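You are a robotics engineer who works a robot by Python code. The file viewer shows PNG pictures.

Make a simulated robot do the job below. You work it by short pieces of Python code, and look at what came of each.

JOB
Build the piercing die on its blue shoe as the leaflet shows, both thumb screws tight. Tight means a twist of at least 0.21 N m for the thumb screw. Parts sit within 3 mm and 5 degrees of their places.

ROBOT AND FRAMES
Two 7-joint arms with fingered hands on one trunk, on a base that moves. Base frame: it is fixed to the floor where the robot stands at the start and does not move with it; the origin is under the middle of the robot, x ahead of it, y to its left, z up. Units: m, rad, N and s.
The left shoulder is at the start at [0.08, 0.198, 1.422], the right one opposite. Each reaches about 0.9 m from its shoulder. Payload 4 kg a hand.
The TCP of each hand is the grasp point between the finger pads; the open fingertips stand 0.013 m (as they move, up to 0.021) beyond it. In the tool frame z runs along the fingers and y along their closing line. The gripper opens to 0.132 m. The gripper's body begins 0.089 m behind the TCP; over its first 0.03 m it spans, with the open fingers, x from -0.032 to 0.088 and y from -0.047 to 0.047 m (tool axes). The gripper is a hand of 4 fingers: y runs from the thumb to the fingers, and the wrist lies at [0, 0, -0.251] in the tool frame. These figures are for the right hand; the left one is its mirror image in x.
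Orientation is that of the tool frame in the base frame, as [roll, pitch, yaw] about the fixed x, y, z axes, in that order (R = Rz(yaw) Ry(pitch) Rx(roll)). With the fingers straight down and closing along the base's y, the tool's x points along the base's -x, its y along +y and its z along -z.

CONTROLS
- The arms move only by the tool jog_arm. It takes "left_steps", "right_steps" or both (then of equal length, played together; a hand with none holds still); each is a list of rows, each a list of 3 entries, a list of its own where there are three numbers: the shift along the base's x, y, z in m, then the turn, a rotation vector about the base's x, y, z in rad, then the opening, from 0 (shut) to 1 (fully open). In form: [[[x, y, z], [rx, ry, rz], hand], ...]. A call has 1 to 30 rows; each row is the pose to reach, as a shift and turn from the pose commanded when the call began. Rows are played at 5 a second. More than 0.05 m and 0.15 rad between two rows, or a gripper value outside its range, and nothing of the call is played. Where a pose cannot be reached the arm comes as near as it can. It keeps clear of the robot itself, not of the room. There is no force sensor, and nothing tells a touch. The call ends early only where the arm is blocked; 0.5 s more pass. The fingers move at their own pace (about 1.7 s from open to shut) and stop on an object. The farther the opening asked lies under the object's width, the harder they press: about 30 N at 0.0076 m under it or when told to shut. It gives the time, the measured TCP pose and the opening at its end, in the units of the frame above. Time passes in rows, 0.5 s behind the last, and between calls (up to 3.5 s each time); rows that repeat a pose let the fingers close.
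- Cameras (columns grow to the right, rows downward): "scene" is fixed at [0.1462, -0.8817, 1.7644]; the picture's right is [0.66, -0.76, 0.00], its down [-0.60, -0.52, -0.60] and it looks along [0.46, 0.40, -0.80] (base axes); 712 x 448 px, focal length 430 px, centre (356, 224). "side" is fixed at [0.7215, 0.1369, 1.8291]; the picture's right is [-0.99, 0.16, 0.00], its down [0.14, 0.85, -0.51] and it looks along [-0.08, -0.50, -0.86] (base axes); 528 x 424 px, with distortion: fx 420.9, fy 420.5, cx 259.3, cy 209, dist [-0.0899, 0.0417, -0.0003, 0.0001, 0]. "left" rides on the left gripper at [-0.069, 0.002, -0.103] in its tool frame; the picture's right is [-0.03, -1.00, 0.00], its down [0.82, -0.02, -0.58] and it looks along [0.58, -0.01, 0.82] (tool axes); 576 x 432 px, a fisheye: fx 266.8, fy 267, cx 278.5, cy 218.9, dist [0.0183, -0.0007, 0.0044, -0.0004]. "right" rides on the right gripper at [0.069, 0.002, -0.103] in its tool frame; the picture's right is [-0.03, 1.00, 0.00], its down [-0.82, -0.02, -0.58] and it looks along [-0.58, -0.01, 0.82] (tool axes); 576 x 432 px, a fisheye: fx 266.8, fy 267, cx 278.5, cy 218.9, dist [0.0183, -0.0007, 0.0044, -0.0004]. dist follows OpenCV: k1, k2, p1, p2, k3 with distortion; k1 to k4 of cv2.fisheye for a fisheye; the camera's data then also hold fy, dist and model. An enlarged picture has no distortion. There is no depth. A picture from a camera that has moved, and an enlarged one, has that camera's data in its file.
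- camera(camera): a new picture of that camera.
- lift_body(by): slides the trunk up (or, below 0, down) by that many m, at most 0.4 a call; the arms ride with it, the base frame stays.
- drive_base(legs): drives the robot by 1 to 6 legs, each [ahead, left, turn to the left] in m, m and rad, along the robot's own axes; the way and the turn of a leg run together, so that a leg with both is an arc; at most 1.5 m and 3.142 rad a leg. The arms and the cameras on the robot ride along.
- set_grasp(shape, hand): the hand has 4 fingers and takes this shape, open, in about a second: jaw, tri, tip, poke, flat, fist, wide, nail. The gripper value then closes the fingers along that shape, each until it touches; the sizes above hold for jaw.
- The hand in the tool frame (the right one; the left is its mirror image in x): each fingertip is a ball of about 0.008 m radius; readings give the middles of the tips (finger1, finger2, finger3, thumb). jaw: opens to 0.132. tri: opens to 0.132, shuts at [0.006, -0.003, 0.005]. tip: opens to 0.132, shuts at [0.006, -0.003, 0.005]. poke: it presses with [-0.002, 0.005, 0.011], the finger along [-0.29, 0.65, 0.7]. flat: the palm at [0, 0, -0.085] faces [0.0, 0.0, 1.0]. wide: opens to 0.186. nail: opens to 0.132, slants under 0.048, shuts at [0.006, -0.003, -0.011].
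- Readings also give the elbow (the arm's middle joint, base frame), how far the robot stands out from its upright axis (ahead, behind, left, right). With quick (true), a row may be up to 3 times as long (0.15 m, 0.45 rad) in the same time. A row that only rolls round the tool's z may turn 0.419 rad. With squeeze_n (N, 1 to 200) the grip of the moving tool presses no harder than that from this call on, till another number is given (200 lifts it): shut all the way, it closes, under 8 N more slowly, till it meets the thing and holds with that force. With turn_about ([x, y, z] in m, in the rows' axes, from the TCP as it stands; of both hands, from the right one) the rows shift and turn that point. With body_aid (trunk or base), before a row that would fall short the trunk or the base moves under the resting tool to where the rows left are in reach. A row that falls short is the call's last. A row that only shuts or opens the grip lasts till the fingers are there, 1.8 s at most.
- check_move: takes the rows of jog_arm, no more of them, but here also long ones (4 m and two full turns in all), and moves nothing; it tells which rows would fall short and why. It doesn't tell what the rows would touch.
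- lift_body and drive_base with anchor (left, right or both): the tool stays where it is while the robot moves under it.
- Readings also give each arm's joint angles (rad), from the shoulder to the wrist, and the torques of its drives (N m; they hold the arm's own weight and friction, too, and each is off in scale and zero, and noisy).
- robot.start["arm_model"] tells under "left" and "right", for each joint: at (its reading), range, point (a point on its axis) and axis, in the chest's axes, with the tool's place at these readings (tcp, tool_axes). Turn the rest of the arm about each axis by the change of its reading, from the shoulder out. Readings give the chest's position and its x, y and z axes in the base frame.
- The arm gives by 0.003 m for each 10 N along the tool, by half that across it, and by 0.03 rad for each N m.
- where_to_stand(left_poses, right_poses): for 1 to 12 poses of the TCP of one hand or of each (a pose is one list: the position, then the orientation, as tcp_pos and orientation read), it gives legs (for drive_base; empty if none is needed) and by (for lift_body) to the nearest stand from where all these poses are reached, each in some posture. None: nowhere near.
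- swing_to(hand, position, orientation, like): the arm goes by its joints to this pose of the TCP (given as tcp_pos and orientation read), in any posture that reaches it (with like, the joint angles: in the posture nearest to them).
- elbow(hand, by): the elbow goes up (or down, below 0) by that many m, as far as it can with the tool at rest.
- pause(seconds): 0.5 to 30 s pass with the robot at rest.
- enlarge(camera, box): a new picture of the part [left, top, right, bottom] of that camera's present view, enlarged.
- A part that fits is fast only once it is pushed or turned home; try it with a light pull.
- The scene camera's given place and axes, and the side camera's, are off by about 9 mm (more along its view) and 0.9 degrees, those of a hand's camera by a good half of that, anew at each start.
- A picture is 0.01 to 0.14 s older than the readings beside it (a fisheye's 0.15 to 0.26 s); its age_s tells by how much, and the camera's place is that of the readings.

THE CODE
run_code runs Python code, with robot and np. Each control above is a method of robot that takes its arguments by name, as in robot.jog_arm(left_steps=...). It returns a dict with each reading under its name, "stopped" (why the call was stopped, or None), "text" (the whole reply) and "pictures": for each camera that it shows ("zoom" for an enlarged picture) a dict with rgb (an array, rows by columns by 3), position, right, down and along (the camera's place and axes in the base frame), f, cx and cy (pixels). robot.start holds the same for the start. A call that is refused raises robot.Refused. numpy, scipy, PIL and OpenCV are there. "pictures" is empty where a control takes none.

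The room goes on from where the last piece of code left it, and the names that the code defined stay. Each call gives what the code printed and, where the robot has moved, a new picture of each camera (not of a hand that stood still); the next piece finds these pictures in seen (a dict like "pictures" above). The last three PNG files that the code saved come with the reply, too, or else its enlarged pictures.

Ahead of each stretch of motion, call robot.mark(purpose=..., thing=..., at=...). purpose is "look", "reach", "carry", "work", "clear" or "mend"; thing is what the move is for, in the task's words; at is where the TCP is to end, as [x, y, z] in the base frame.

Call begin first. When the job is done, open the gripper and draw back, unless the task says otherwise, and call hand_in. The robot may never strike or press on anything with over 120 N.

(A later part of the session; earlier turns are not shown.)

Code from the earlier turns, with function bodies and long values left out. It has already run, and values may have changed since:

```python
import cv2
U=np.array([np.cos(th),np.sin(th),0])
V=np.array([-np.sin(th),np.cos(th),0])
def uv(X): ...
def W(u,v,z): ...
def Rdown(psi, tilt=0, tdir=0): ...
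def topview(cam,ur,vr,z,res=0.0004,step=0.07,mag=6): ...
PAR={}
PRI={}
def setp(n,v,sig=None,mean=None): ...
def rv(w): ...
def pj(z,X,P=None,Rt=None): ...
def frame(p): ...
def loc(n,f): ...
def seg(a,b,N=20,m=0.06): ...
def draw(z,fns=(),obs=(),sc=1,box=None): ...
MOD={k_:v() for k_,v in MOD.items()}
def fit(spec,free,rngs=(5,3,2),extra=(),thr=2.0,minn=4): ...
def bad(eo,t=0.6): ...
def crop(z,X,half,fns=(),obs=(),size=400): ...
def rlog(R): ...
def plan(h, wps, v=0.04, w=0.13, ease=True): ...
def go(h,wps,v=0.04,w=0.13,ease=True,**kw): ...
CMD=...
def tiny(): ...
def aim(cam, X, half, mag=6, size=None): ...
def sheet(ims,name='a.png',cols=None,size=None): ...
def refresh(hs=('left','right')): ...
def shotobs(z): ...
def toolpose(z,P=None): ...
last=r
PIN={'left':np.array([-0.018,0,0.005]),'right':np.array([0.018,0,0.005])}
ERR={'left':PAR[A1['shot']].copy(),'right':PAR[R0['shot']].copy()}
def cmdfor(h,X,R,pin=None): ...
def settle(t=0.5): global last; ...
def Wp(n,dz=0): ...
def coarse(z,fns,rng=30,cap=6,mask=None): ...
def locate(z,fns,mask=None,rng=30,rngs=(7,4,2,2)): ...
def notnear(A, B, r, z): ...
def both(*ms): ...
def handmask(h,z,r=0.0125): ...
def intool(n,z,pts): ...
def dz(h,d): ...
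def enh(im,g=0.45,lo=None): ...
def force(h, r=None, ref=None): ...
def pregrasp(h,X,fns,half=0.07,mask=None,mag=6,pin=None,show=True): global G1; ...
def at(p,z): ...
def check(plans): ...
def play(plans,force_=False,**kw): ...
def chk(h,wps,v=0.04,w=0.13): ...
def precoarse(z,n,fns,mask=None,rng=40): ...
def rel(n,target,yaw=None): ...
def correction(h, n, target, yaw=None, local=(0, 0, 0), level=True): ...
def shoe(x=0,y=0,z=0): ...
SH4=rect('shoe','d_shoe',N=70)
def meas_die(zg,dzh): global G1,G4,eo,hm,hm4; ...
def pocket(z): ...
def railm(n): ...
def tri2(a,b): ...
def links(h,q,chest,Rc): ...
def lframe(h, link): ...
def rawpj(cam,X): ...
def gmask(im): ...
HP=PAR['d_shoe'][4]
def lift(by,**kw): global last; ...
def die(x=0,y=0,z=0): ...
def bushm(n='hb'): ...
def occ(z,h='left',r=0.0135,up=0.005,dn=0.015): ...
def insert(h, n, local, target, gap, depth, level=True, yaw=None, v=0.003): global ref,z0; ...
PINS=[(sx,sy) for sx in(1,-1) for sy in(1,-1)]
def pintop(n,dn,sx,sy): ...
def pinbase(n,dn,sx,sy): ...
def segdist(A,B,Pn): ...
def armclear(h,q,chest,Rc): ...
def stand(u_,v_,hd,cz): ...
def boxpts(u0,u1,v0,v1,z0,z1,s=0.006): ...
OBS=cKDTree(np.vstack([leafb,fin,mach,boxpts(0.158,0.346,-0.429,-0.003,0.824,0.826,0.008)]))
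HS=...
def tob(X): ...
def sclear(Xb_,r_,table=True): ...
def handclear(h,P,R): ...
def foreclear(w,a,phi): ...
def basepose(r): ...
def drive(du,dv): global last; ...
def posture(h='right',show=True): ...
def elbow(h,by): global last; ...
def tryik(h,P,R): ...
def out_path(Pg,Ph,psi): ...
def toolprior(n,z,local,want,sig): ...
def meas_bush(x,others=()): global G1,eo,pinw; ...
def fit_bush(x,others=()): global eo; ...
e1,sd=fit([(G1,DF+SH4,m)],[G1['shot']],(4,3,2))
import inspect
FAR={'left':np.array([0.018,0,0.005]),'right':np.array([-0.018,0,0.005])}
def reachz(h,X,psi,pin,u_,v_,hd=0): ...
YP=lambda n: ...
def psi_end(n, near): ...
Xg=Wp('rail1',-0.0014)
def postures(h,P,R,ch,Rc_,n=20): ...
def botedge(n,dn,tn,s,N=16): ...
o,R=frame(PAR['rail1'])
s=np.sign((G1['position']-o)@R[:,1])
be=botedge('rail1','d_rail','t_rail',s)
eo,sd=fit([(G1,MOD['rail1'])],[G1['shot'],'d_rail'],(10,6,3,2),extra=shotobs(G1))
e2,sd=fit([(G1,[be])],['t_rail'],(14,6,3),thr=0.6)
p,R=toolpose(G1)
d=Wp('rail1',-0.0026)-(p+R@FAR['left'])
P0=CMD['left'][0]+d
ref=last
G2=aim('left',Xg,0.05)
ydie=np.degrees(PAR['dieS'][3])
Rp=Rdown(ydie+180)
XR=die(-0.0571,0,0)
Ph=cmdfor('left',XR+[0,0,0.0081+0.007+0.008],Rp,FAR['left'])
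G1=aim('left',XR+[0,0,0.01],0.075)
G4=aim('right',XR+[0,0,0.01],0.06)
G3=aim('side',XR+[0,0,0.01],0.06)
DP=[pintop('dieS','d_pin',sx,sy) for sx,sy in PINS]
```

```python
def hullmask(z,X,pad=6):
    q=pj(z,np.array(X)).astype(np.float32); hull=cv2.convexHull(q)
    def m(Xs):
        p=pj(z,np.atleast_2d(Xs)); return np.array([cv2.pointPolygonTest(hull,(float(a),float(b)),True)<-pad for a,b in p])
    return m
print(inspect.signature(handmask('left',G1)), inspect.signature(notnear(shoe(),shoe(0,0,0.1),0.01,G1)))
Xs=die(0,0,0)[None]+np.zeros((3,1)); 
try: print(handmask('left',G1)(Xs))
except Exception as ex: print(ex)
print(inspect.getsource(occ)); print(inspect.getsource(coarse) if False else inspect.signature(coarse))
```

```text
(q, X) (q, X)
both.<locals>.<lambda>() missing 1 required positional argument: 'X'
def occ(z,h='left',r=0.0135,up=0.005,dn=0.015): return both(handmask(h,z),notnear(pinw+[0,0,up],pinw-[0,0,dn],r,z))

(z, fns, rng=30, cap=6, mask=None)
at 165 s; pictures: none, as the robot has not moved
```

```python
def hullmask(z,X,pad=8):
    hull=cv2.convexHull(pj(z,np.array(X)).astype(np.float32))
    return lambda q,Xs: np.array([cv2.pointPolygonTest(hull,(float(a),float(b)),True)<-pad for a,b in q])
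def boxof(n,L,Wd,T,up=0):
    o,R=frame(PAR[n]); return o+np.array([[a*L/2,b*Wd/2,c] for a in(1,-1) for b in(1,-1) for c in(up,-T)])@R.T
def pilmask(z): return both(notnear(shoe(HP,0,0),shoe(HP,0,0.106),0.0115,z),notnear(shoe(-HP,0,0),shoe(-HP,0,0.106),0.0135,z))
def guess_held(h,n,z,want,yaw):
    p,R=toolpose(z); setp(n,list(uv(p+R@np.array(want)))+[yaw,0,0],[0.004,0.004,0.004,0.05,0.05,0.05])
def sideedge(n,dn,tn,z):
    o,R=frame(PAR[n]); return botedge(n,dn,tn,np.sign((z['position']-o)@R[:,1]))
def meas_rail(X,pin,extra_mask=None,c=None):
    global G1,eo,e1
    h='left'; G1=aim(h,(X if c is None else c),0.085,mag=5); PAR[G1['shot']][:]=ERR[h]
    guess_held(h,'hr',G1,pin+[0,0,-0.002],PAR['dieS'][3]-np.pi/2)
    m=both(handmask(h,G1),pilmask(G1),hullmask(G1,boxof('hr',0.06,0.026,0.012)))
    e1=locate(G1,MOD['dieS']+SH4,m,rng=40,rngs=(10,6,3,2)); ERR[h]=PAR[G1['shot']].copy()
    guess_held(h,'hr',G1,pin+[0,0,-0.002],PAR['dieS'][3]-np.pi/2); fn=railm('hr'); m2=handmask(h,G1,0.009)
    if extra_mask: m2=both(m2,extra_mask(G1))
    precoarse(G1,'hr',fn,m2); fn=fn+[sideedge('hr','d_rail','t_rail',G1)]
    eo,sd=fit([(G1,fn,m2)],['hr'],(10,6,3,2),extra=[toolprior('hr',G1,(0,0,0),pin+[0,0,-0.002],(0.002,0.002,0.001))])
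    print(np.round(sd['hr']*1000,2),bad(eo),'in tool',intool('hr',G1,[[0,0,0]])); rel('hr',X,PAR['dieS'][3]-np.pi/2); return fn
fn=meas_rail(XR,FAR['left'],c=XR+0.015*V)
sheet([draw(G1,fn+MOD['dieS']+SH4,eo+e1),draw(G3,fn+MOD['dieS']+DP)],'a.png',2,950)
```

```text
Traceback (most recent call last):
  File "code129", line 22, in <module>
    fn=meas_rail(XR,FAR['left'],c=XR+0.015*V)
  File "code129", line 13, in meas_rail
    h='left'; G1=aim(h,(X if c is None else c),0.085,mag=5); PAR[G1['shot']][:]=ERR[h]
                                                             ~~~^^^^^^^^^^^^
KeyError: ('left', 164.4)
at 165 s; pictures: 2128_zoom.png, 2129_zoom.png, 2130_zoom.png
```

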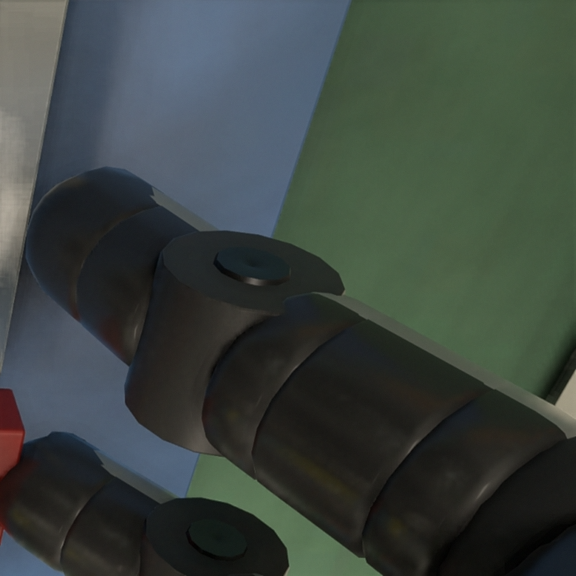

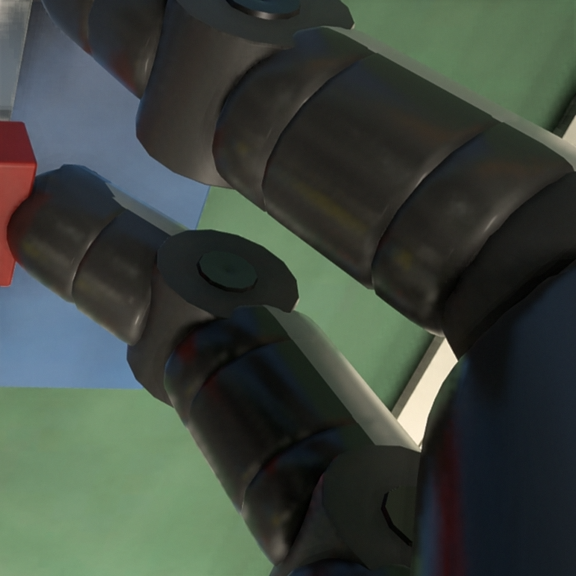

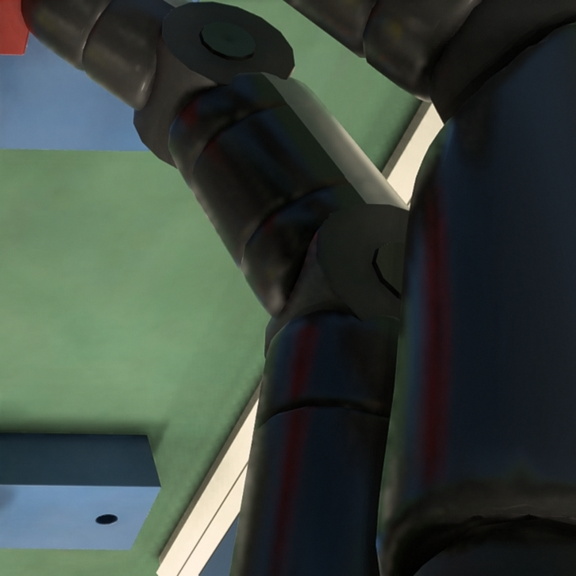

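```python
tiny()
k0=[k for k in PAR if not isinstance(k,str)][-1]; print(k0,PRI.get(k0))
def initshot(z,h):
    if z['shot'] not in PAR:
        PAR[z['shot']]=ERR[h].copy()
        if k0 in PRI: PRI[z['shot']]=PRI[k0]
def meas_rail(X,pin,extra_mask=None,c=None):
    global G1,eo,e1
    h='left'; G1=aim(h,(X if c is None else c),0.085,mag=5); tiny(); initshot(G1,h)
    guess_held(h,'hr',G1,pin+[0,0,-0.002],PAR['dieS'][3]-np.pi/2)
    m=both(handmask(h,G1),pilmask(G1),hullmask(G1,boxof('hr',0.06,0.026,0.012)))
    e1=locate(G1,MOD['dieS']+SH4,m,rng=40,rngs=(10,6,3,2)); ERR[h]=PAR[G1['shot']].copy()
    guess_held(h,'hr',G1,pin+[0,0,-0.002],PAR['dieS'][3]-np.pi/2); fn=railm('hr'); m2=handmask(h,G1,0.009)
    if extra_mask: m2=both(m2,extra_mask(G1))
    precoarse(G1,'hr',fn,m2); fn=fn+[sideedge('hr','d_rail','t_rail',G1)]
    eo,sd=fit([(G1,fn,m2)],['hr'],(10,6,3,2),extra=[toolprior('hr',G1,(0,0,0),pin+[0,0,-0.002],(0.002,0.002,0.001))])
    print(np.round(sd['hr']*1000,2),bad(eo),'in tool',intool('hr',G1,[[0,0,0]])); rel('hr',X,PAR['dieS'][3]-np.pi/2); return fn
fn=meas_rail(XR,FAR['left'],c=XR+0.015*V)
sheet([draw(G1,fn+MOD['dieS']+SH4,eo+e1),draw(G3,fn+MOD['dieS']+DP)],'a.png',2,950)
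```

```text
('left', 156.6) None
locate ('left', 164.4) [-6.1 -6.8 -0.8 -1.7 -0.6  0.4] sd [0.5 0.6 0.7 0.  0.  0. ] n 155 med 0.56 coarse [13 -3]
[ 0.04  0.14  0.18  8.25  3.34 10.77] [('left5', 0.6)] in tool [[0.0194 0.0002 0.0058]]
hr - target mm [-1.57 -2.21 21.54] yaw -0.0086 tilt [-0.0178 -0.0063]
at 165 s; pictures: t.png, a.png
```

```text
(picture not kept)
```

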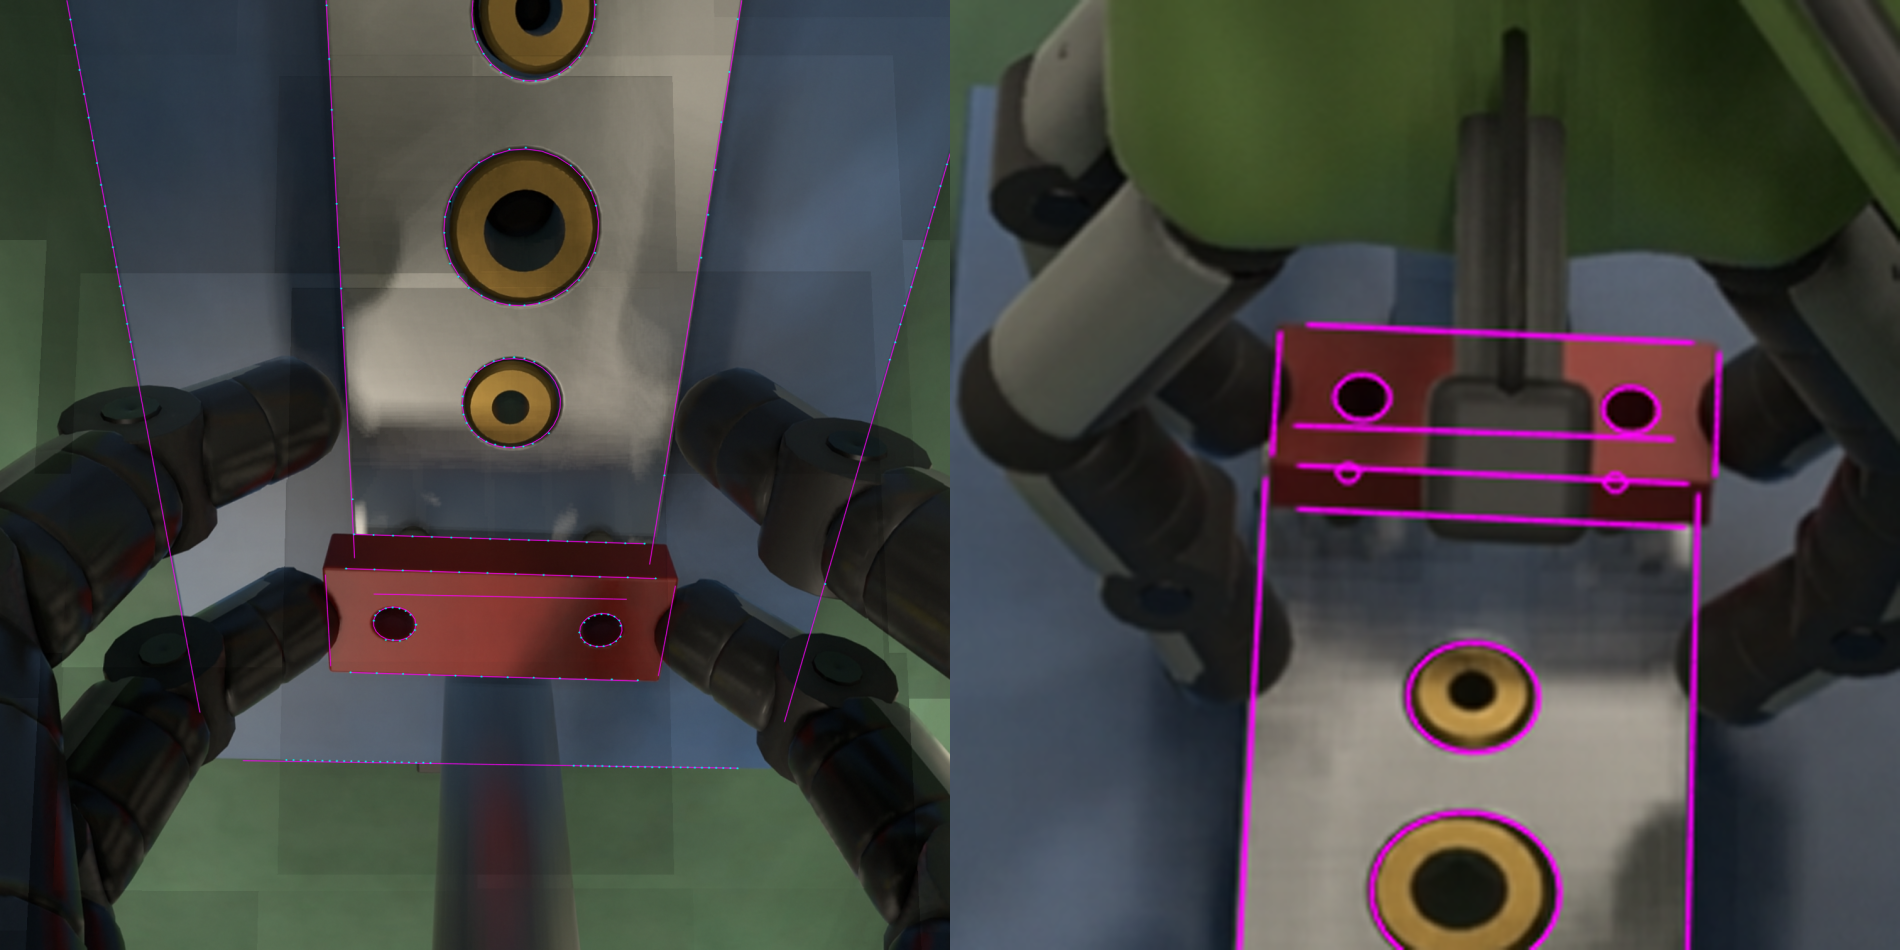

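```python
def second(z,h2,h,fns,extra=None):
    initshot(z,h2); m=both(handmask(h2,z),handmask(h,z),pilmask(z))
    if extra: m=both(m,extra)
    e=locate(z,fns,m,rng=50,rngs=(10,6,3,2)); ERR[h2]=PAR[z['shot']].copy(); return e,m
G4=aim('right',shoe(-0.04,0,0.01),0.12,mag=5)
e4,m4=second(G4,'right','left',MOD['dieS']+SH4,hullmask(G4,boxof('hr',0.06,0.026,0.012)))
f4=railm('hr')+[sideedge('hr','d_rail','t_rail',G4)]
sheet([draw(G4,f4+MOD['dieS']+SH4,e4),crop(G4,Wp('hr'),0.04,f4+MOD['dieS'],size=900)],'a.png',2,900)
```

```text
locate ('right', 157.4) [-3.7 -2.7 -3.8 -2.8 -2.9  3.4] sd [0.9 2.1 0.9 0.4 0.1 0.3] n 153 med 0.23 coarse [-1  4]
at 165 s; pictures: a.png
```

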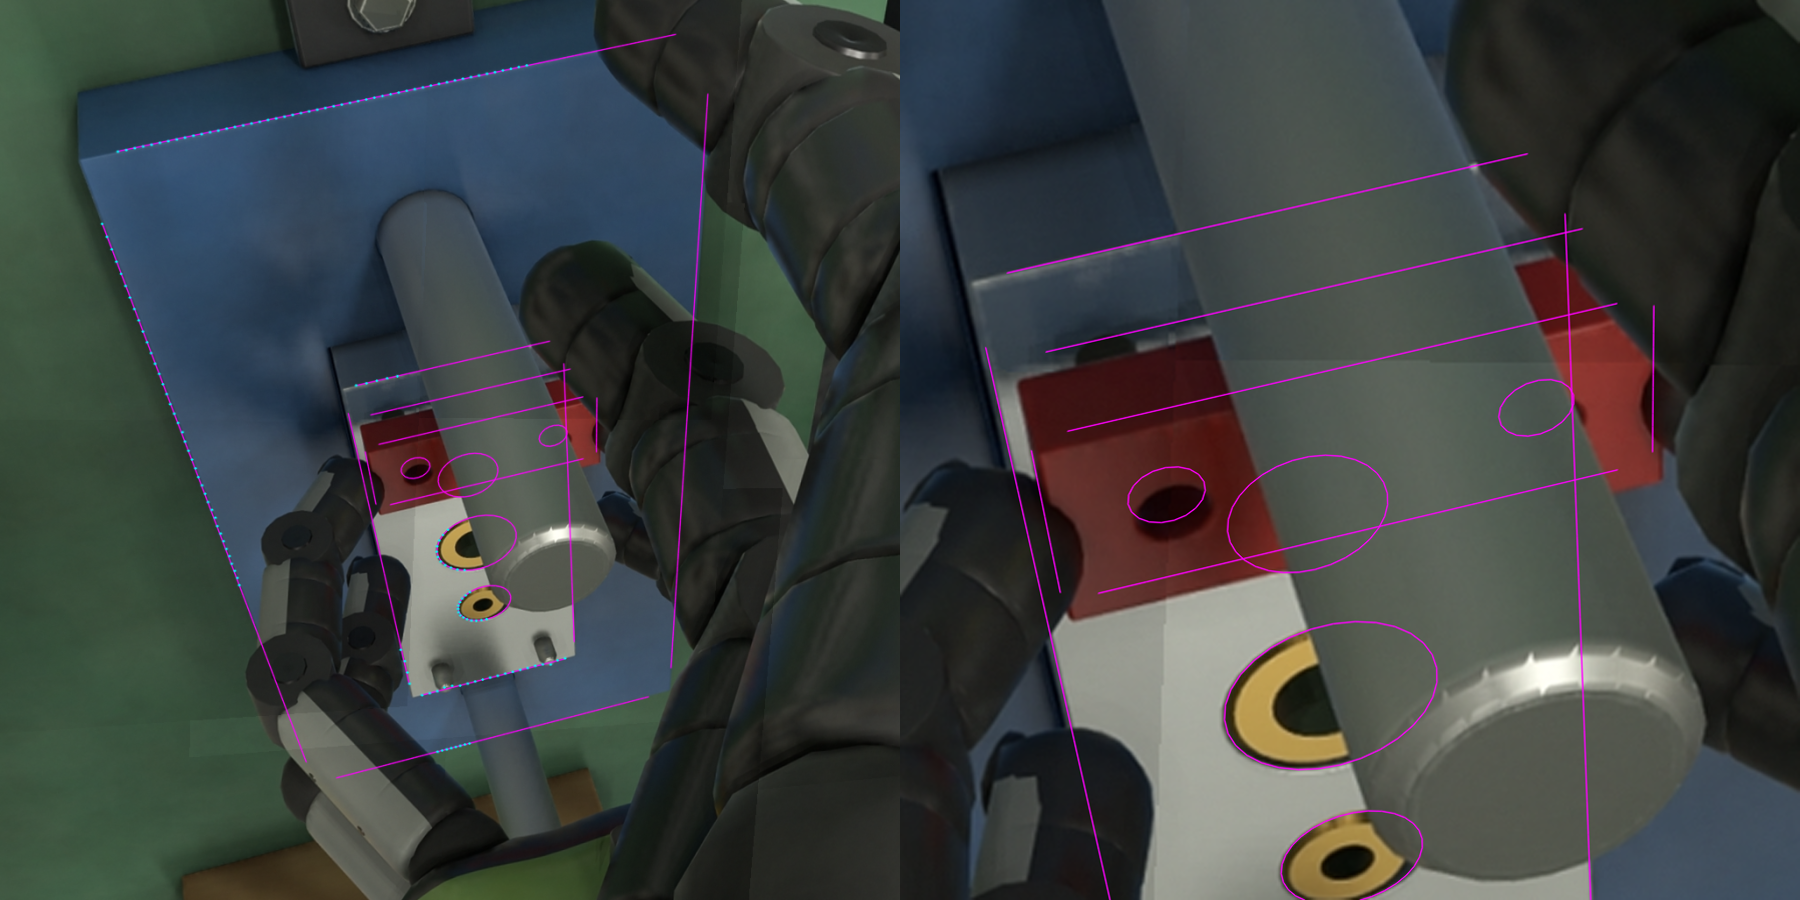

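```python
setp('d_rail',PAR['d_rail'].copy(),[0.001,0.001,0.0003,0.0003]); setp('t_rail',[0.01],[0.001])
m4r=both(handmask('right',G4),handmask('left',G4,0.009),pilmask(G4)); m1r=handmask('left',G1,0.009)
o=Wp('hr'); ray_=(G1['position']-o)/np.linalg.norm(G1['position']-o); PAR['hr'][:3]=uv(o+0.0016*ray_); PAR['d_rail'][:]*=0.988
eo,sd=fit([(G1,fn,m1r),(G4,f4,m4r)],['hr','d_rail','t_rail'],(8,5,3,2))
print(PAR['d_rail'],PAR['t_rail'],bad(eo),intool('hr',G1,[[0,0,0]])); rel('hr',XR,PAR['dieS'][3]-np.pi/2)
sheet([crop(G1,Wp('hr'),0.04,fn+MOD['dieS'],eo,size=900),crop(G4,Wp('hr'),0.04,f4+MOD['dieS'],eo,size=900)],'a.png',2,900)
```

```text
[0.0558 0.0217 0.017  0.0034] [0.0095] [('right6', 0.7)] [[0.0183 0.0003 0.0045]]
hr - target mm [-1.7  -1.17 22.81] yaw -0.0088 tilt [ 0.009  -0.0061]
at 165 s; pictures: a.png
```

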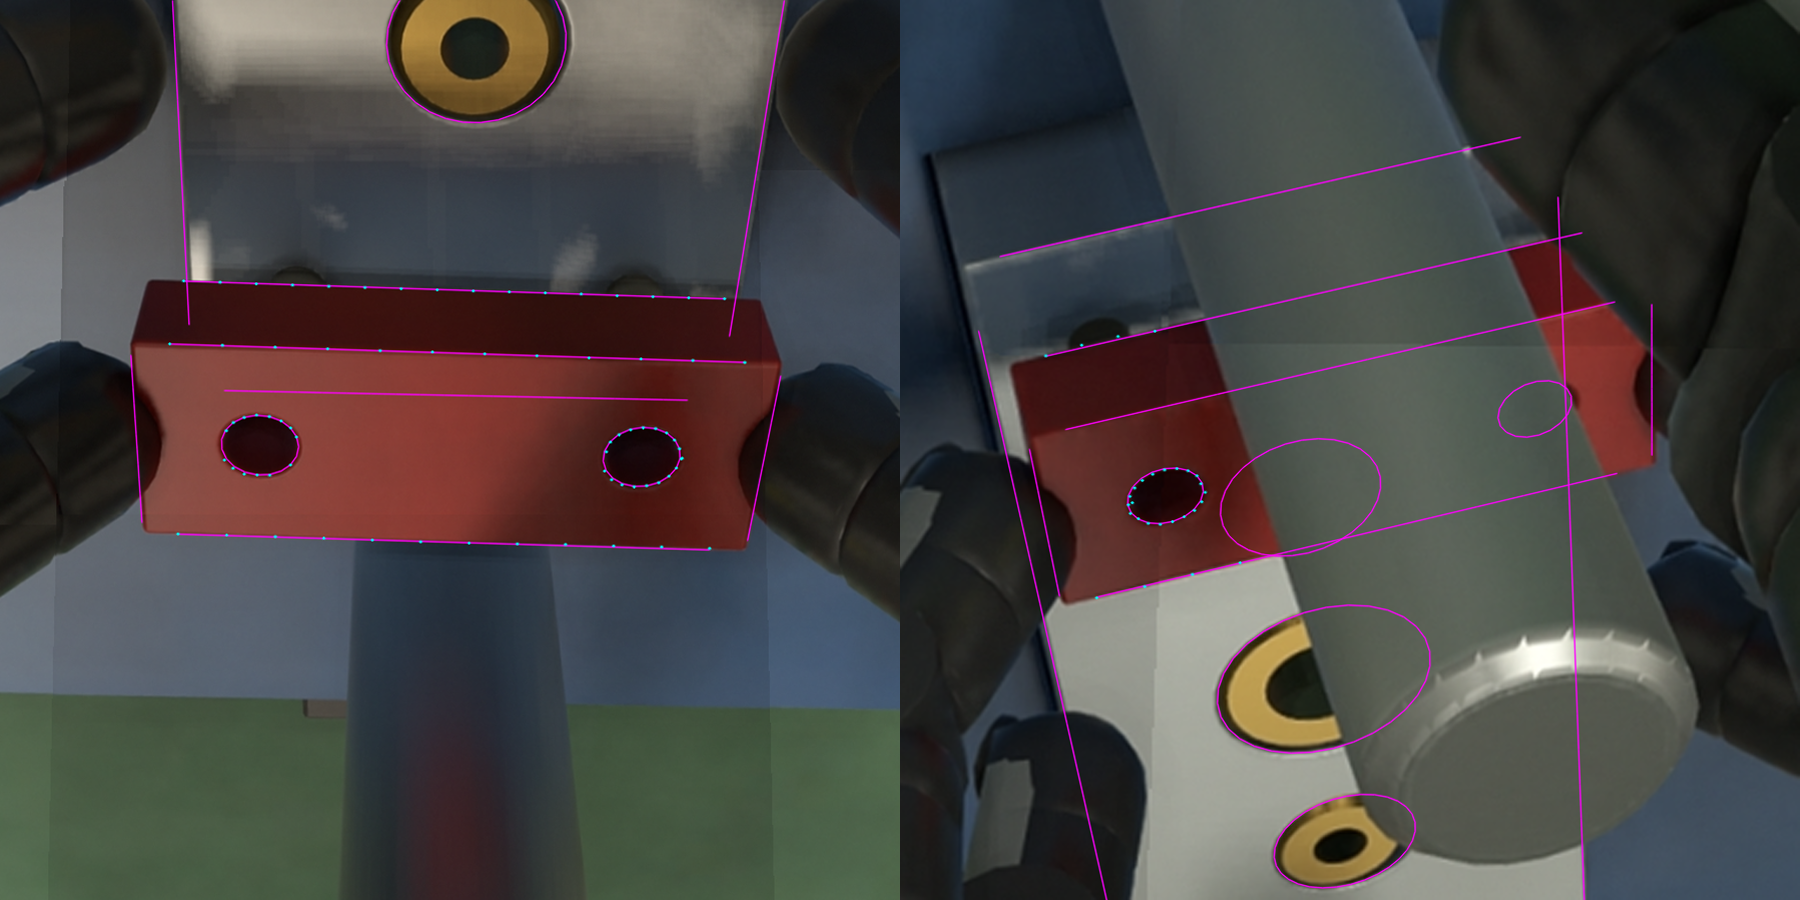

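```python
robot.mark(purpose='carry',thing='red rail',at=(CMD['left'][0]-[0,0,0.013]).tolist())
insert('left','hr',(0,0,-0.0095),XR+[0,0,0.0081],0.0025,0.0078,level=False,yaw=PAR['dieS'][3]-np.pi/2)
refresh(['left']); G2=aim('left',XR+0.005*V,0.045); G4=aim('right',XR,0.045)
setp('railR',list(uv(XR+[0,0,0.0095]))+[PAR['dieS'][3]-np.pi/2],[0.002,0.002,0.002,0.02]); initshot(G2,'left')
sheet([draw(G2,railm('railR')+MOD['dieS']),draw(G4,railm('railR')+MOD['dieS'])],'a.png',2,700)
```

```text
left t 167.6 cmd [ 0.0064 -0.0433  0.8803] psi 270.8 read-cmd mm [ 1.  -0.  -0.3] rot [-0.004 -0.004 -0.004] open 0.0483 chest z 1.4213
   q [-0.944, -0.419, 0.691, 1.466, 2.393, 2.154, 0.202] tau [2.38, 2.51, 7.92, 5.07, -0.36, 0.15, 0.01]
fk moved [  0.9   2.5 -14.4] cmd dz -13.0 F [-0.2  0.2  4.7]
at 168 s; pictures: scene, left, side, a.png
```

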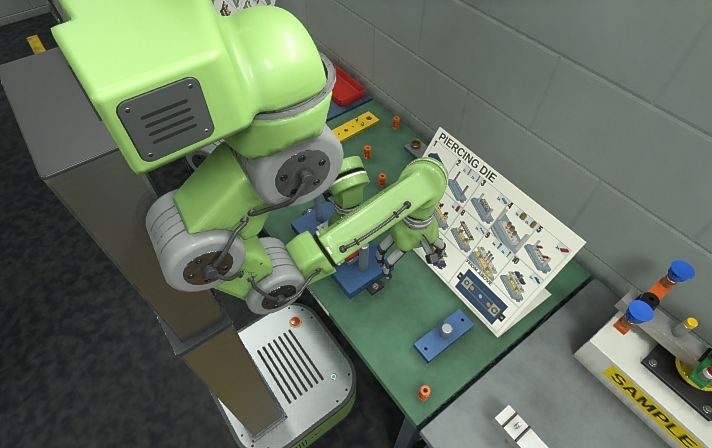

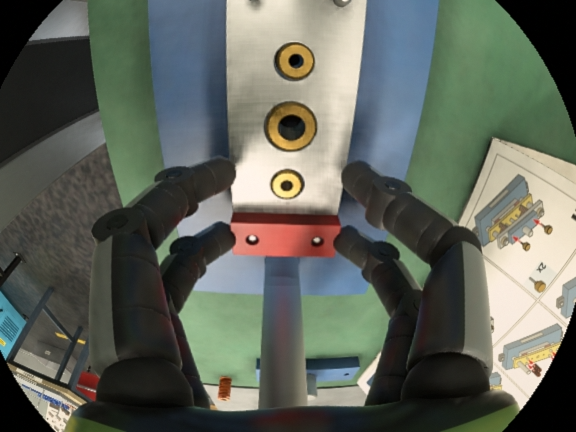

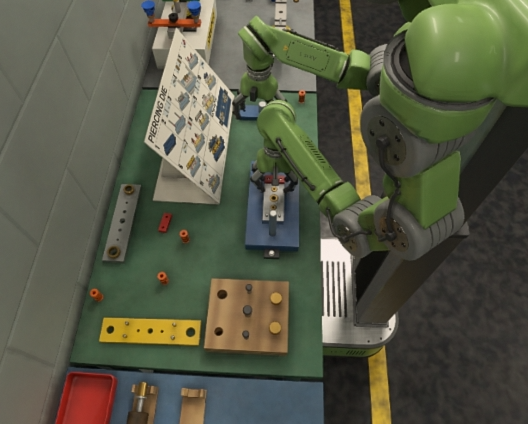

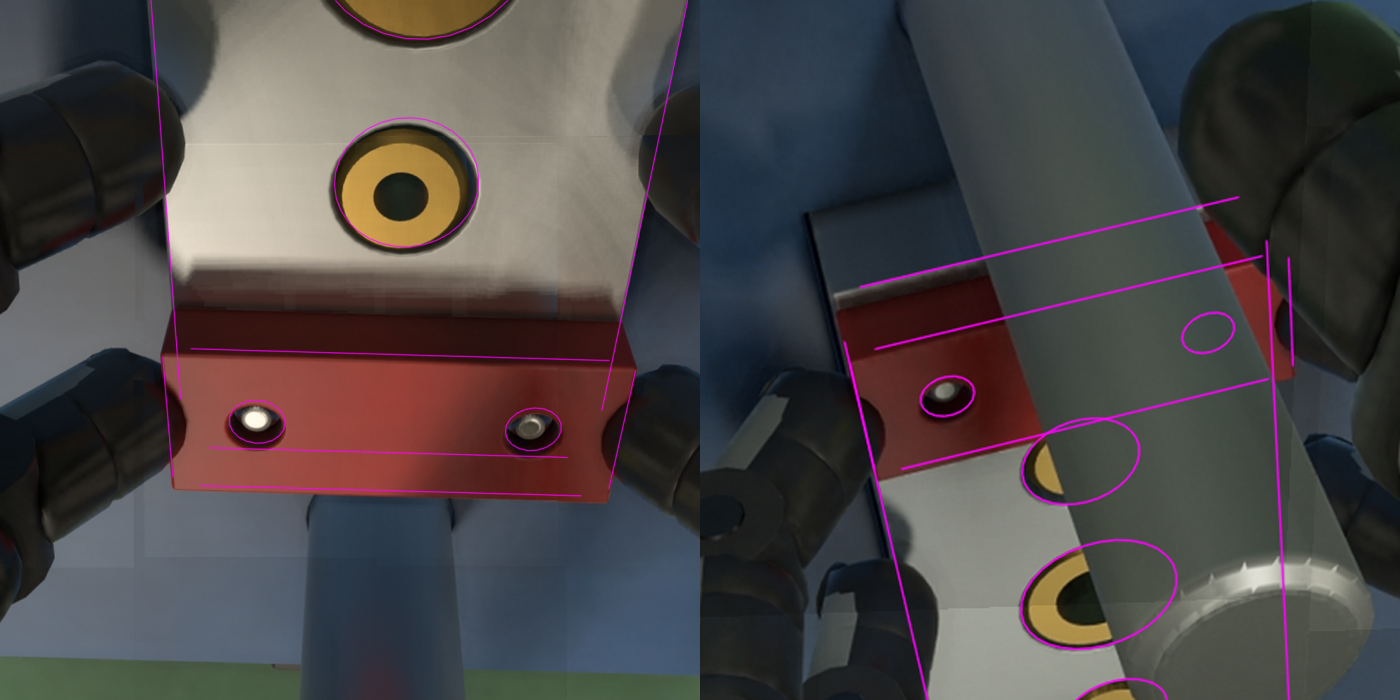

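```python
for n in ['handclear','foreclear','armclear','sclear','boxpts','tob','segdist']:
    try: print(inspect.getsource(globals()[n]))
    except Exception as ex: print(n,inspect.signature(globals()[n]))
T1=topview('side',(0.14,0.42),(-0.08,0.20),0.823,res=0.0004)
sheet([draw(T1,MOD['rail2']+MOD['spr1']+[lambda P:np.array([W(u_,-0.006,0.823) for u_ in np.linspace(0.14,0.4,20)])])],'a.png',1,700)
```

```text
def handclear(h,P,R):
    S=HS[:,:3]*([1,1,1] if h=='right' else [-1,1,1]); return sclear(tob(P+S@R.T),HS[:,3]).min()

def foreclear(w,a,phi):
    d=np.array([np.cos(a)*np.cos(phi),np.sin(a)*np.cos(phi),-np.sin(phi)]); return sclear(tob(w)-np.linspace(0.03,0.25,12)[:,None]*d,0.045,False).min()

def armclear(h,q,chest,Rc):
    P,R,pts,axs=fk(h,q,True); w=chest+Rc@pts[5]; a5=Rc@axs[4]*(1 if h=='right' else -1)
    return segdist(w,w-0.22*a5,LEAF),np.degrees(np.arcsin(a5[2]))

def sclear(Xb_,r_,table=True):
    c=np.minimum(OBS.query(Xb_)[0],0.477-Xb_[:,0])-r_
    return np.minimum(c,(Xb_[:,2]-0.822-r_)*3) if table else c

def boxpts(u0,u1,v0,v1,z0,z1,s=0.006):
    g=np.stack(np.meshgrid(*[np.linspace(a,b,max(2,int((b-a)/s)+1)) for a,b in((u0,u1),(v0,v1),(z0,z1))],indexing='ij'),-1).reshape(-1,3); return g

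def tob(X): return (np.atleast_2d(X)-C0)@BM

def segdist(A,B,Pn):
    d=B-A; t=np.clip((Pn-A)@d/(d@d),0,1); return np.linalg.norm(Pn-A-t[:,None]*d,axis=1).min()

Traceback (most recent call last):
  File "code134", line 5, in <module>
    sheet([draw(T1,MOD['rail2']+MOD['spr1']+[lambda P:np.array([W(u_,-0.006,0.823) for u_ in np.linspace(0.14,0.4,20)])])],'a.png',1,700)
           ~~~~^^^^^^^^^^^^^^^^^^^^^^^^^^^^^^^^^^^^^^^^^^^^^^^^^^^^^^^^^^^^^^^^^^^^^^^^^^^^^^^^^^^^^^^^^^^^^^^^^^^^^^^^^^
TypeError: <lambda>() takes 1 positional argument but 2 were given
at 168 s; pictures: 2195_zoom.png, 2196_zoom.png, 2197_zoom.png
```

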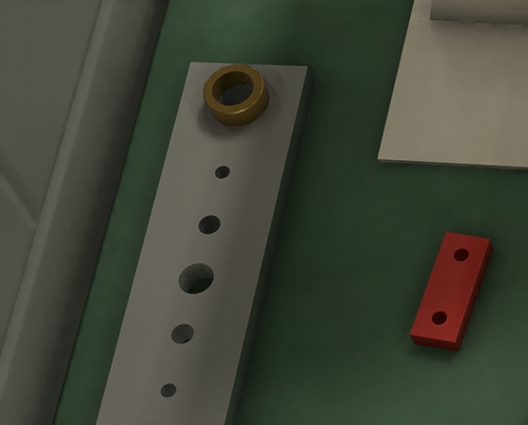

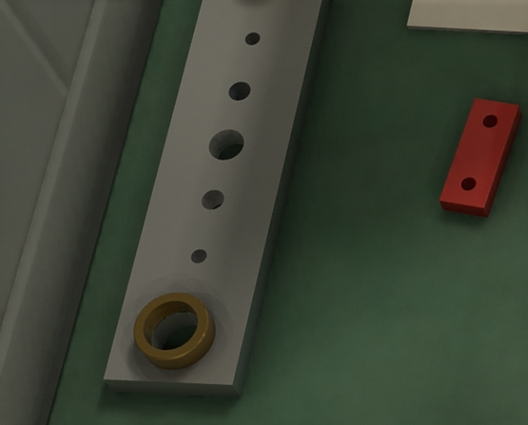

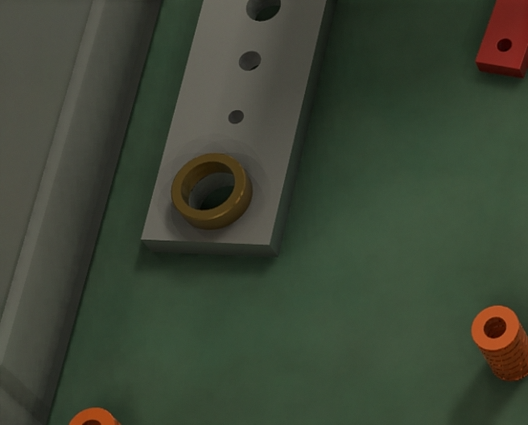

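```python
tiny(); print(np.round(HS,3)); print(OBS.data.min(0),OBS.data.max(0),len(OBS.data))
# finger outline at a given opening, from the pictures' joint model
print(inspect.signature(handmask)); 
from scipy.spatial import cKDTree
def cyl_pts(c,r,z0,z1):
    return np.array([[c[0]+r*np.cos(a),c[1]+r*np.sin(a),z] for a in np.linspace(0,6.28,12) for z in np.linspace(z0,z1,max(2,int((z1-z0)/0.005)))])
def hand_spheres(h,g):
    S=[]; y0=g/2+0.008
    for x in(-0.018,0.018):
        for s in(1,-1):
            tip=np.array([x,s*y0,0.005]); kn=np.array([x,s*(0.052+0.017*min(1,g/0.09)),-0.045]); ba=np.array([x,s*0.033,-0.095]); mid=np.array([x,s*min(y0+0.024,0.068),-0.012])
            for a,b,r0,r1 in((tip,mid,0.008,0.012),(mid,kn,0.012,0.014),(kn,ba,0.014,0.015)):
                for t in np.linspace(0,1,5): S.append(np.r_[a+t*(b-a),r0+t*(r1-r0)])
    sx=1 if h=='right' else -1
    for z in np.arange(-0.104,-0.20,-0.015):
        for x in(-0.02,0,0.02):
            for y in(-0.032,0,0.032): S.append([x,y,z,0.016])
    for x in(0.04,0.055,0.072):
        for z in(-0.104,-0.12): S.append([sx*x,0,z,0.017])
    for z in np.arange(-0.2,-0.29,-0.02): S.append([0,0,z,0.05])
    return np.array(S)
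def obstacles(skip=()):
    O={'leaf':OBS.data}
    for n in['spr1','spr2','spr3']: O[n]=cyl_pts(PAR[n],0.01,0.821,0.859)
    O['pA']=cyl_pts(uv(shoe(-HP)),0.0115,0.85,0.958); O['pB']=cyl_pts(uv(shoe(HP)),0.0095,0.85,0.958)
    O['wood']=boxpts(-0.042,0.148,0.23,0.40,0.85,0.861,0.01); O['pun']=np.vstack([cyl_pts(PAR[n],0.011,0.86,0.894) for n in['pun0','pun1','pun2']])
    O['wall']=boxpts(0.477,0.478,-0.1,0.5,0.82,1.2,0.01)
    return {k:cKDTree(v) for k,v in O.items() if k not in skip}
def pathclear(h,rows,skip=(),extra=None,held=None):
    O=obstacles(skip); 
    if extra: O.update({k:cKDTree(v) for k,v in extra.items()})
    out={k:(9,0) for k in O}; prev=CMD[h]; 
    for i,(p,R,g) in enumerate(rows):
        for t in(0.5,1):
            pp=prev[0]+t*(p-prev[0]); RR=R if t==1 else rv(0.5*rlog(R@prev[1].T))@prev[1]
            S=hand_spheres(h,g) if held is None else np.vstack([hand_spheres(h,g),held]); X=tob(pp+ERR[h][3:]+S[:,:3]@RR.T)
            for k,T in O.items():
                c=(T.query(X)[0]-S[:,3]).min()
                if c<out[k][0]: out[k]=(c,i)
        prev=(p,R,g)
    print({k:(round(c*1000),i) for k,(c,i) in out.items() if c<0.05},'rows',len(rows))
ps=psi_end('rail2',352); Xg=Wp('rail2',-0.002); Rg=Rdown(ps); Pg=cmdfor('left',Xg,Rg,PIN['left'])
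wps=[(dz('left',0.0),None,0.068),(dz('left',0.03),None,0.068,0.015),(W(0.075,-0.01,0.925),None,None),(W(0.13,0.09,0.93),Rdown(288),None),(W(0.25,0.115,0.92),Rdown(335),0.066),(at(Pg+0.01*V,0.895),Rg,None),(Pg+[0,0,0.034],Rg,None,0.015),(Pg+[0,0,0.026],None,None,0.007)]
rows=plan('left',wps); pathclear('left',rows); print(check({'left':rows}))
```

```text
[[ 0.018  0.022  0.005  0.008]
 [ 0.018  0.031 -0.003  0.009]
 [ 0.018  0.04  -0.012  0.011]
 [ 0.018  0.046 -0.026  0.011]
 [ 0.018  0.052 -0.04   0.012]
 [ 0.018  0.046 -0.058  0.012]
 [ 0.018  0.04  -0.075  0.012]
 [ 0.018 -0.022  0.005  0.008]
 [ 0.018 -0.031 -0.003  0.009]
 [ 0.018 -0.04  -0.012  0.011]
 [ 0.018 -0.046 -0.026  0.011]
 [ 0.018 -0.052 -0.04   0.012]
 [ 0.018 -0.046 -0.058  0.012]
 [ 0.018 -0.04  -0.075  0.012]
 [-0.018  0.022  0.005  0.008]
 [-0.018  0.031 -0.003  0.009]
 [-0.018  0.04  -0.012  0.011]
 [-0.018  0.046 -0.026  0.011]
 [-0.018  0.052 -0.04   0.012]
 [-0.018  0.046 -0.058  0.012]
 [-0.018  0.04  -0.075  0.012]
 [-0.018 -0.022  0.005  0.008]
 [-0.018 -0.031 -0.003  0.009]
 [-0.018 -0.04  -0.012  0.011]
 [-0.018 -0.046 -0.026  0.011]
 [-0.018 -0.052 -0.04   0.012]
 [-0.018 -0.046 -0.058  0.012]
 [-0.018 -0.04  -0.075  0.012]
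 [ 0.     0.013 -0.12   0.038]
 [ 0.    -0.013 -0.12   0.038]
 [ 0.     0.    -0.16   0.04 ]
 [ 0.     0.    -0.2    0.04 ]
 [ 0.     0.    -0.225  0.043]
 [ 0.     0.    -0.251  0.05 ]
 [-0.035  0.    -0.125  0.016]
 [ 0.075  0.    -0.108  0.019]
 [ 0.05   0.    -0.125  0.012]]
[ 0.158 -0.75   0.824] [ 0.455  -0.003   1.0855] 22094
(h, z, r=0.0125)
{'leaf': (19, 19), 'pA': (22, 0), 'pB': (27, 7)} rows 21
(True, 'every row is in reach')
at 168 s; pictures: scene, side, t.png
```

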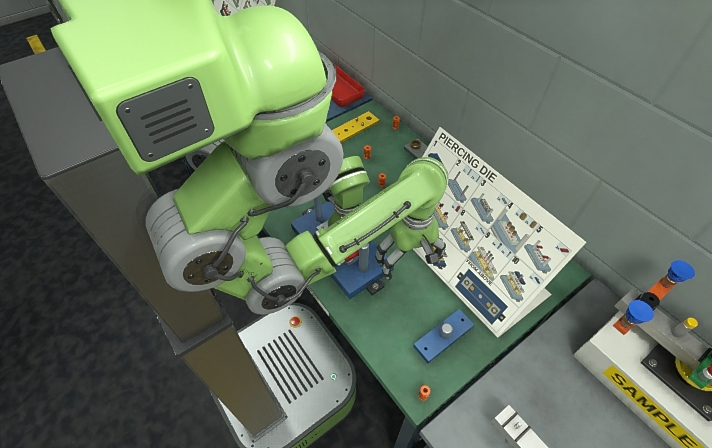

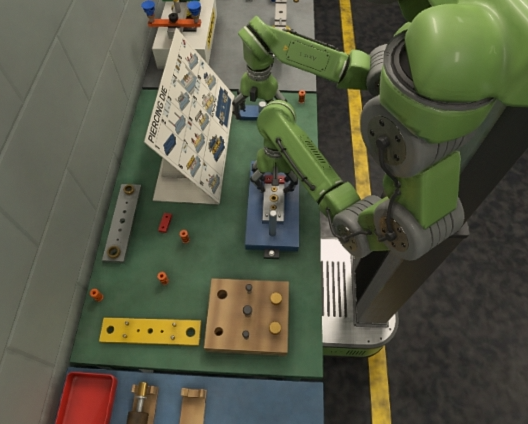

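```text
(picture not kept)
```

```python
robot.mark(purpose='clear',thing='red rail',at=dz('left',0.03).tolist())
p,R,_=CMD['left']; play({'left':[(p,R,0.068)]})
robot.mark(purpose='reach',thing='second red rail',at=Pg.tolist())
go('left',wps[1:])
e,d=pregrasp('left',Xg,MOD['rail2']+[sideedge('rail2','d_rail','t_rail',{'position':W(0.25,0.064,0.96)})],0.06,pin=PIN['left'])
```

```text
left t 169.5 cmd [ 0.0064 -0.0433  0.8803] psi 270.8 read-cmd mm [-0.5  1.5 -0.3] rot [-0.002 -0.002 -0.004] open 0.0673 chest z 1.4213
   q [-0.944, -0.419, 0.689, 1.466, 2.391, 2.154, 0.204] tau [2.2, 3.77, 9.66, 6.03, -0.25, 0.08, -0.02]
left t 174.0 cmd [0.3199 0.0629 0.8594] psi 352.5 read-cmd mm [ 1.8  1.2 -1. ] rot [0.005 0.    0.   ] open 0.0661 chest z 1.4209
   q [-0.297, 0.534, 0.175, 0.778, 2.578, 1.794, 1.176] tau [2.38, 13.08, 11.74, 6.0, -0.25, 0.21, -0.01]
locate ('left', 174.0) [-4.9 -6.8 -1.   0.3  1.  -0.4] sd [2.5 2.2 1.1 0.1 0.1 0.1] n 100 med 0.33 coarse [-23 -11]
target - pinch (tool) mm [-1.5  2.1 25.1]
at 175 s; pictures: scene, left, side, a.png
```

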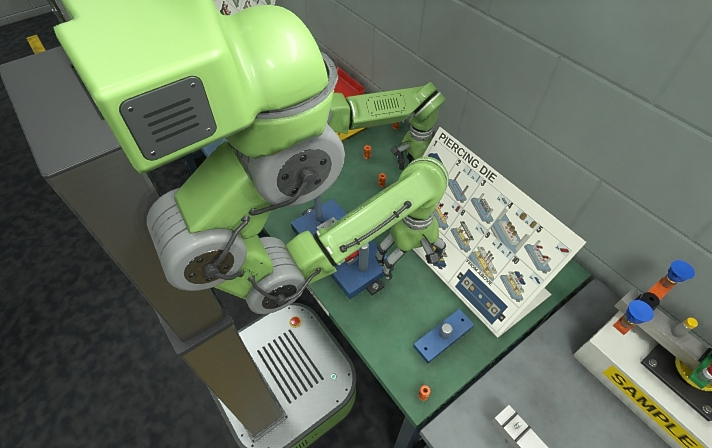

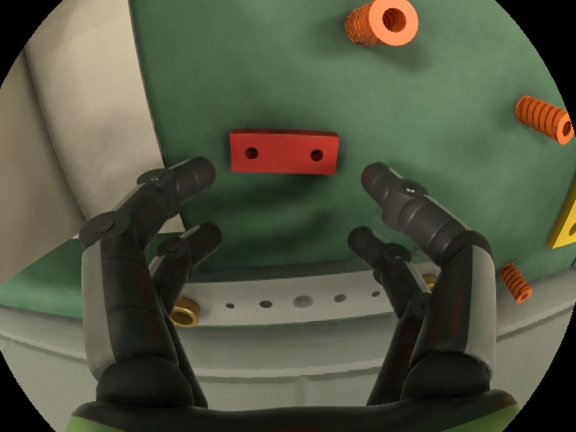

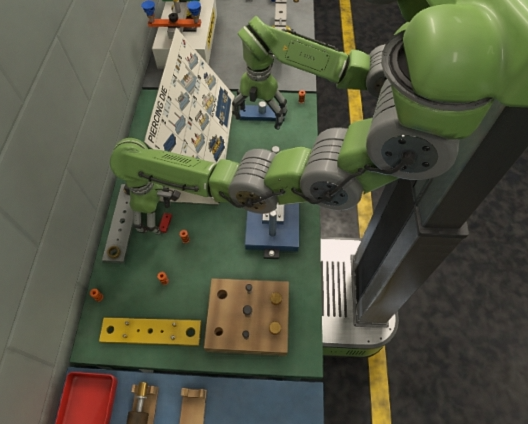

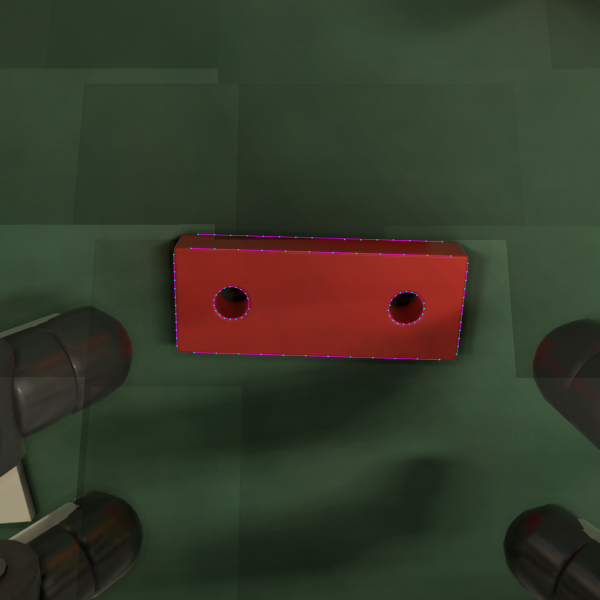

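```python
P0=CMD['left'][0]+d; ref=last
robot.mark(purpose='reach',thing='second red rail',at=P0.tolist())
go('left',[(P0+[0,0,0.006],None,0.066,0.012),(P0,None,0.066,0.003)])
print(force('left',ref=ref))
play({'left':[(P0,CMD['left'][1],0.048)]*2},squeeze_n=15)
print(last['left_fingertips'])
refresh(['left']); G2=aim('left',Xg,0.05); initshot(G2,'left'); sheet([draw(G2,MOD['rail2'])],'a.png',1,600)
XL=die(0.0571,0,0); Ph=cmdfor('left',XL+[0,0,0.0081+0.02+0.008],Rp,PIN['left'])
wps=[(dz('left',0.012),None,None,0.008),(dz('left',0.06)+0.015*V,None,None,0.03),(W(0.24,0.11,0.92),Rdown(325),None),(W(0.13,0.075,0.925),Rdown(280),None),(at(Ph+0.05*U,0.925),Rp,None),(Ph+[0,0,0.008],Rp,None,0.02),(Ph,None,None,0.005)]
rows=plan('left',wps); pathclear('left',rows); print(uv(Ph))
```

```text
left t 175.9 cmd [0.3183 0.0609 0.8343] psi 352.5 read-cmd mm [ 2.  -0.1 -0.4] rot [ 0.003 -0.001 -0.001] open 0.066 chest z 1.4209
   q [-0.304, 0.597, 0.096, 0.702, 2.634, 1.669, 1.237] tau [1.94, 13.4, 10.43, 5.08, -0.11, 0.07, 0.03]
[-1.204   0.9927  2.7743]
left t 177.6 cmd [0.3183 0.0609 0.8343] psi 352.5 read-cmd mm [ 1.6  0.9 -0.5] rot [ 0.004  0.001 -0.001] open 0.0452 chest z 1.4209
   q [-0.302, 0.595, 0.096, 0.703, 2.634, 1.67, 1.234] tau [2.09, 13.04, 10.25, 4.9, -0.12, 0.11, -0.03]
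[[-0.0183, 0.0347, 0.0049], [0.0183, 0.0231, 0.0042], [0.0181, -0.0237, 0.0042], [-0.0188, -0.0323, 0.0063]]
{'leaf': (11, 0), 'spr1': (44, 6), 'pB': (11, 15)} rows 21
[0.0043 0.0327 0.9082]
at 178 s; pictures: scene, left, side, a.png
```

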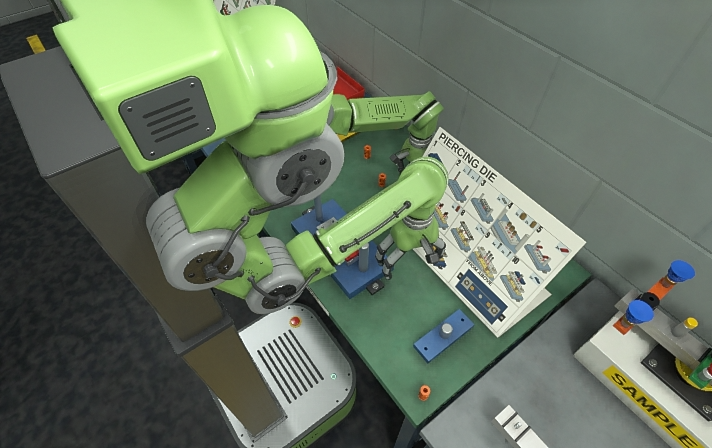

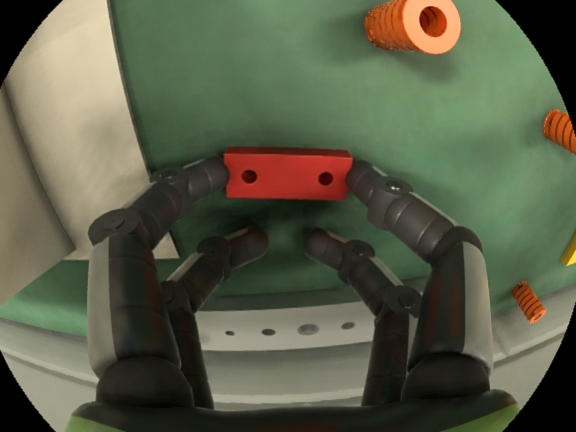

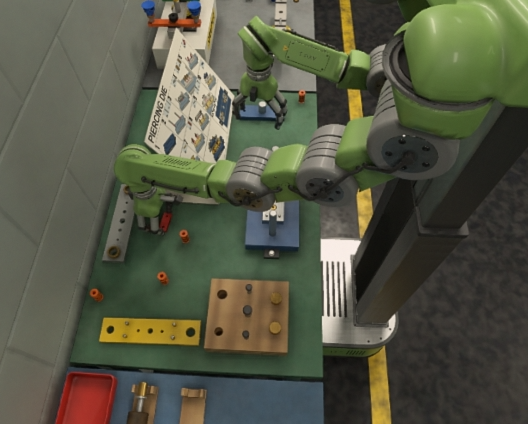

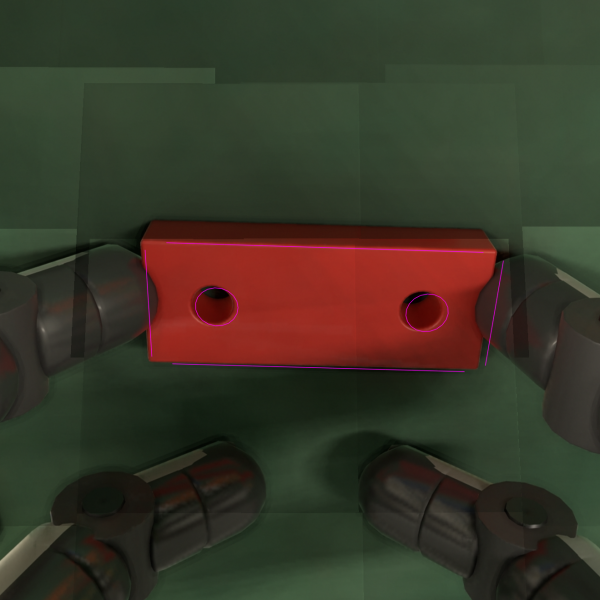

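```python
ERR['left']=PAR[('left',164.4)].copy()
Ph=cmdfor('left',XL+[0,0,0.0081+0.016+0.008]-0.003*V,Rp,PIN['left'])
wps=[(dz('left',0.012),None,None,0.008),(dz('left',0.06)+0.015*V,None,None,0.03),(W(0.24,0.11,0.92),Rdown(325),None),(W(0.14,0.065,0.925),Rdown(280),None),(at(Ph+0.06*U-0.006*V,0.925),Rp,None),(Ph+[0,0,0.008],Rp,None,0.02),(Ph,None,None,0.005)]
rows=plan('left',wps); pathclear('left',rows); print(uv(Ph))
robot.mark(purpose='carry',thing='second red rail',at=Ph.tolist())
go('left',wps); settle(); refresh()
G1=aim('left',XL+[0,0,0.01],0.075); G4=aim('right',XL+[0,0,0.01],0.06); G3=aim('side',XL+[0,0,0.01],0.06); initshot(G1,'left')
sheet([draw(G1,MOD['dieS']+DP),draw(G4,MOD['dieS']+DP),draw(G3,MOD['dieS']+DP)],'a.png',3,640)
```

```text
{'leaf': (11, 0), 'spr1': (45, 5), 'pB': (24, 15)} rows 21
[0.0059 0.0316 0.9033]
left t 182.3 cmd [0.0059 0.0316 0.9033] psi 270.3 read-cmd mm [-0.6  2.3  1.1] rot [ 0.002 -0.002 -0.   ] open 0.0483 chest z 1.4253
   q [-0.78, -0.637, 0.75, 1.67, 2.344, 2.229, -0.012] tau [2.77, 1.49, 8.25, 6.35, -0.2, 0.01, 0.05]
at 183 s; pictures: scene, left, side, a.png
```

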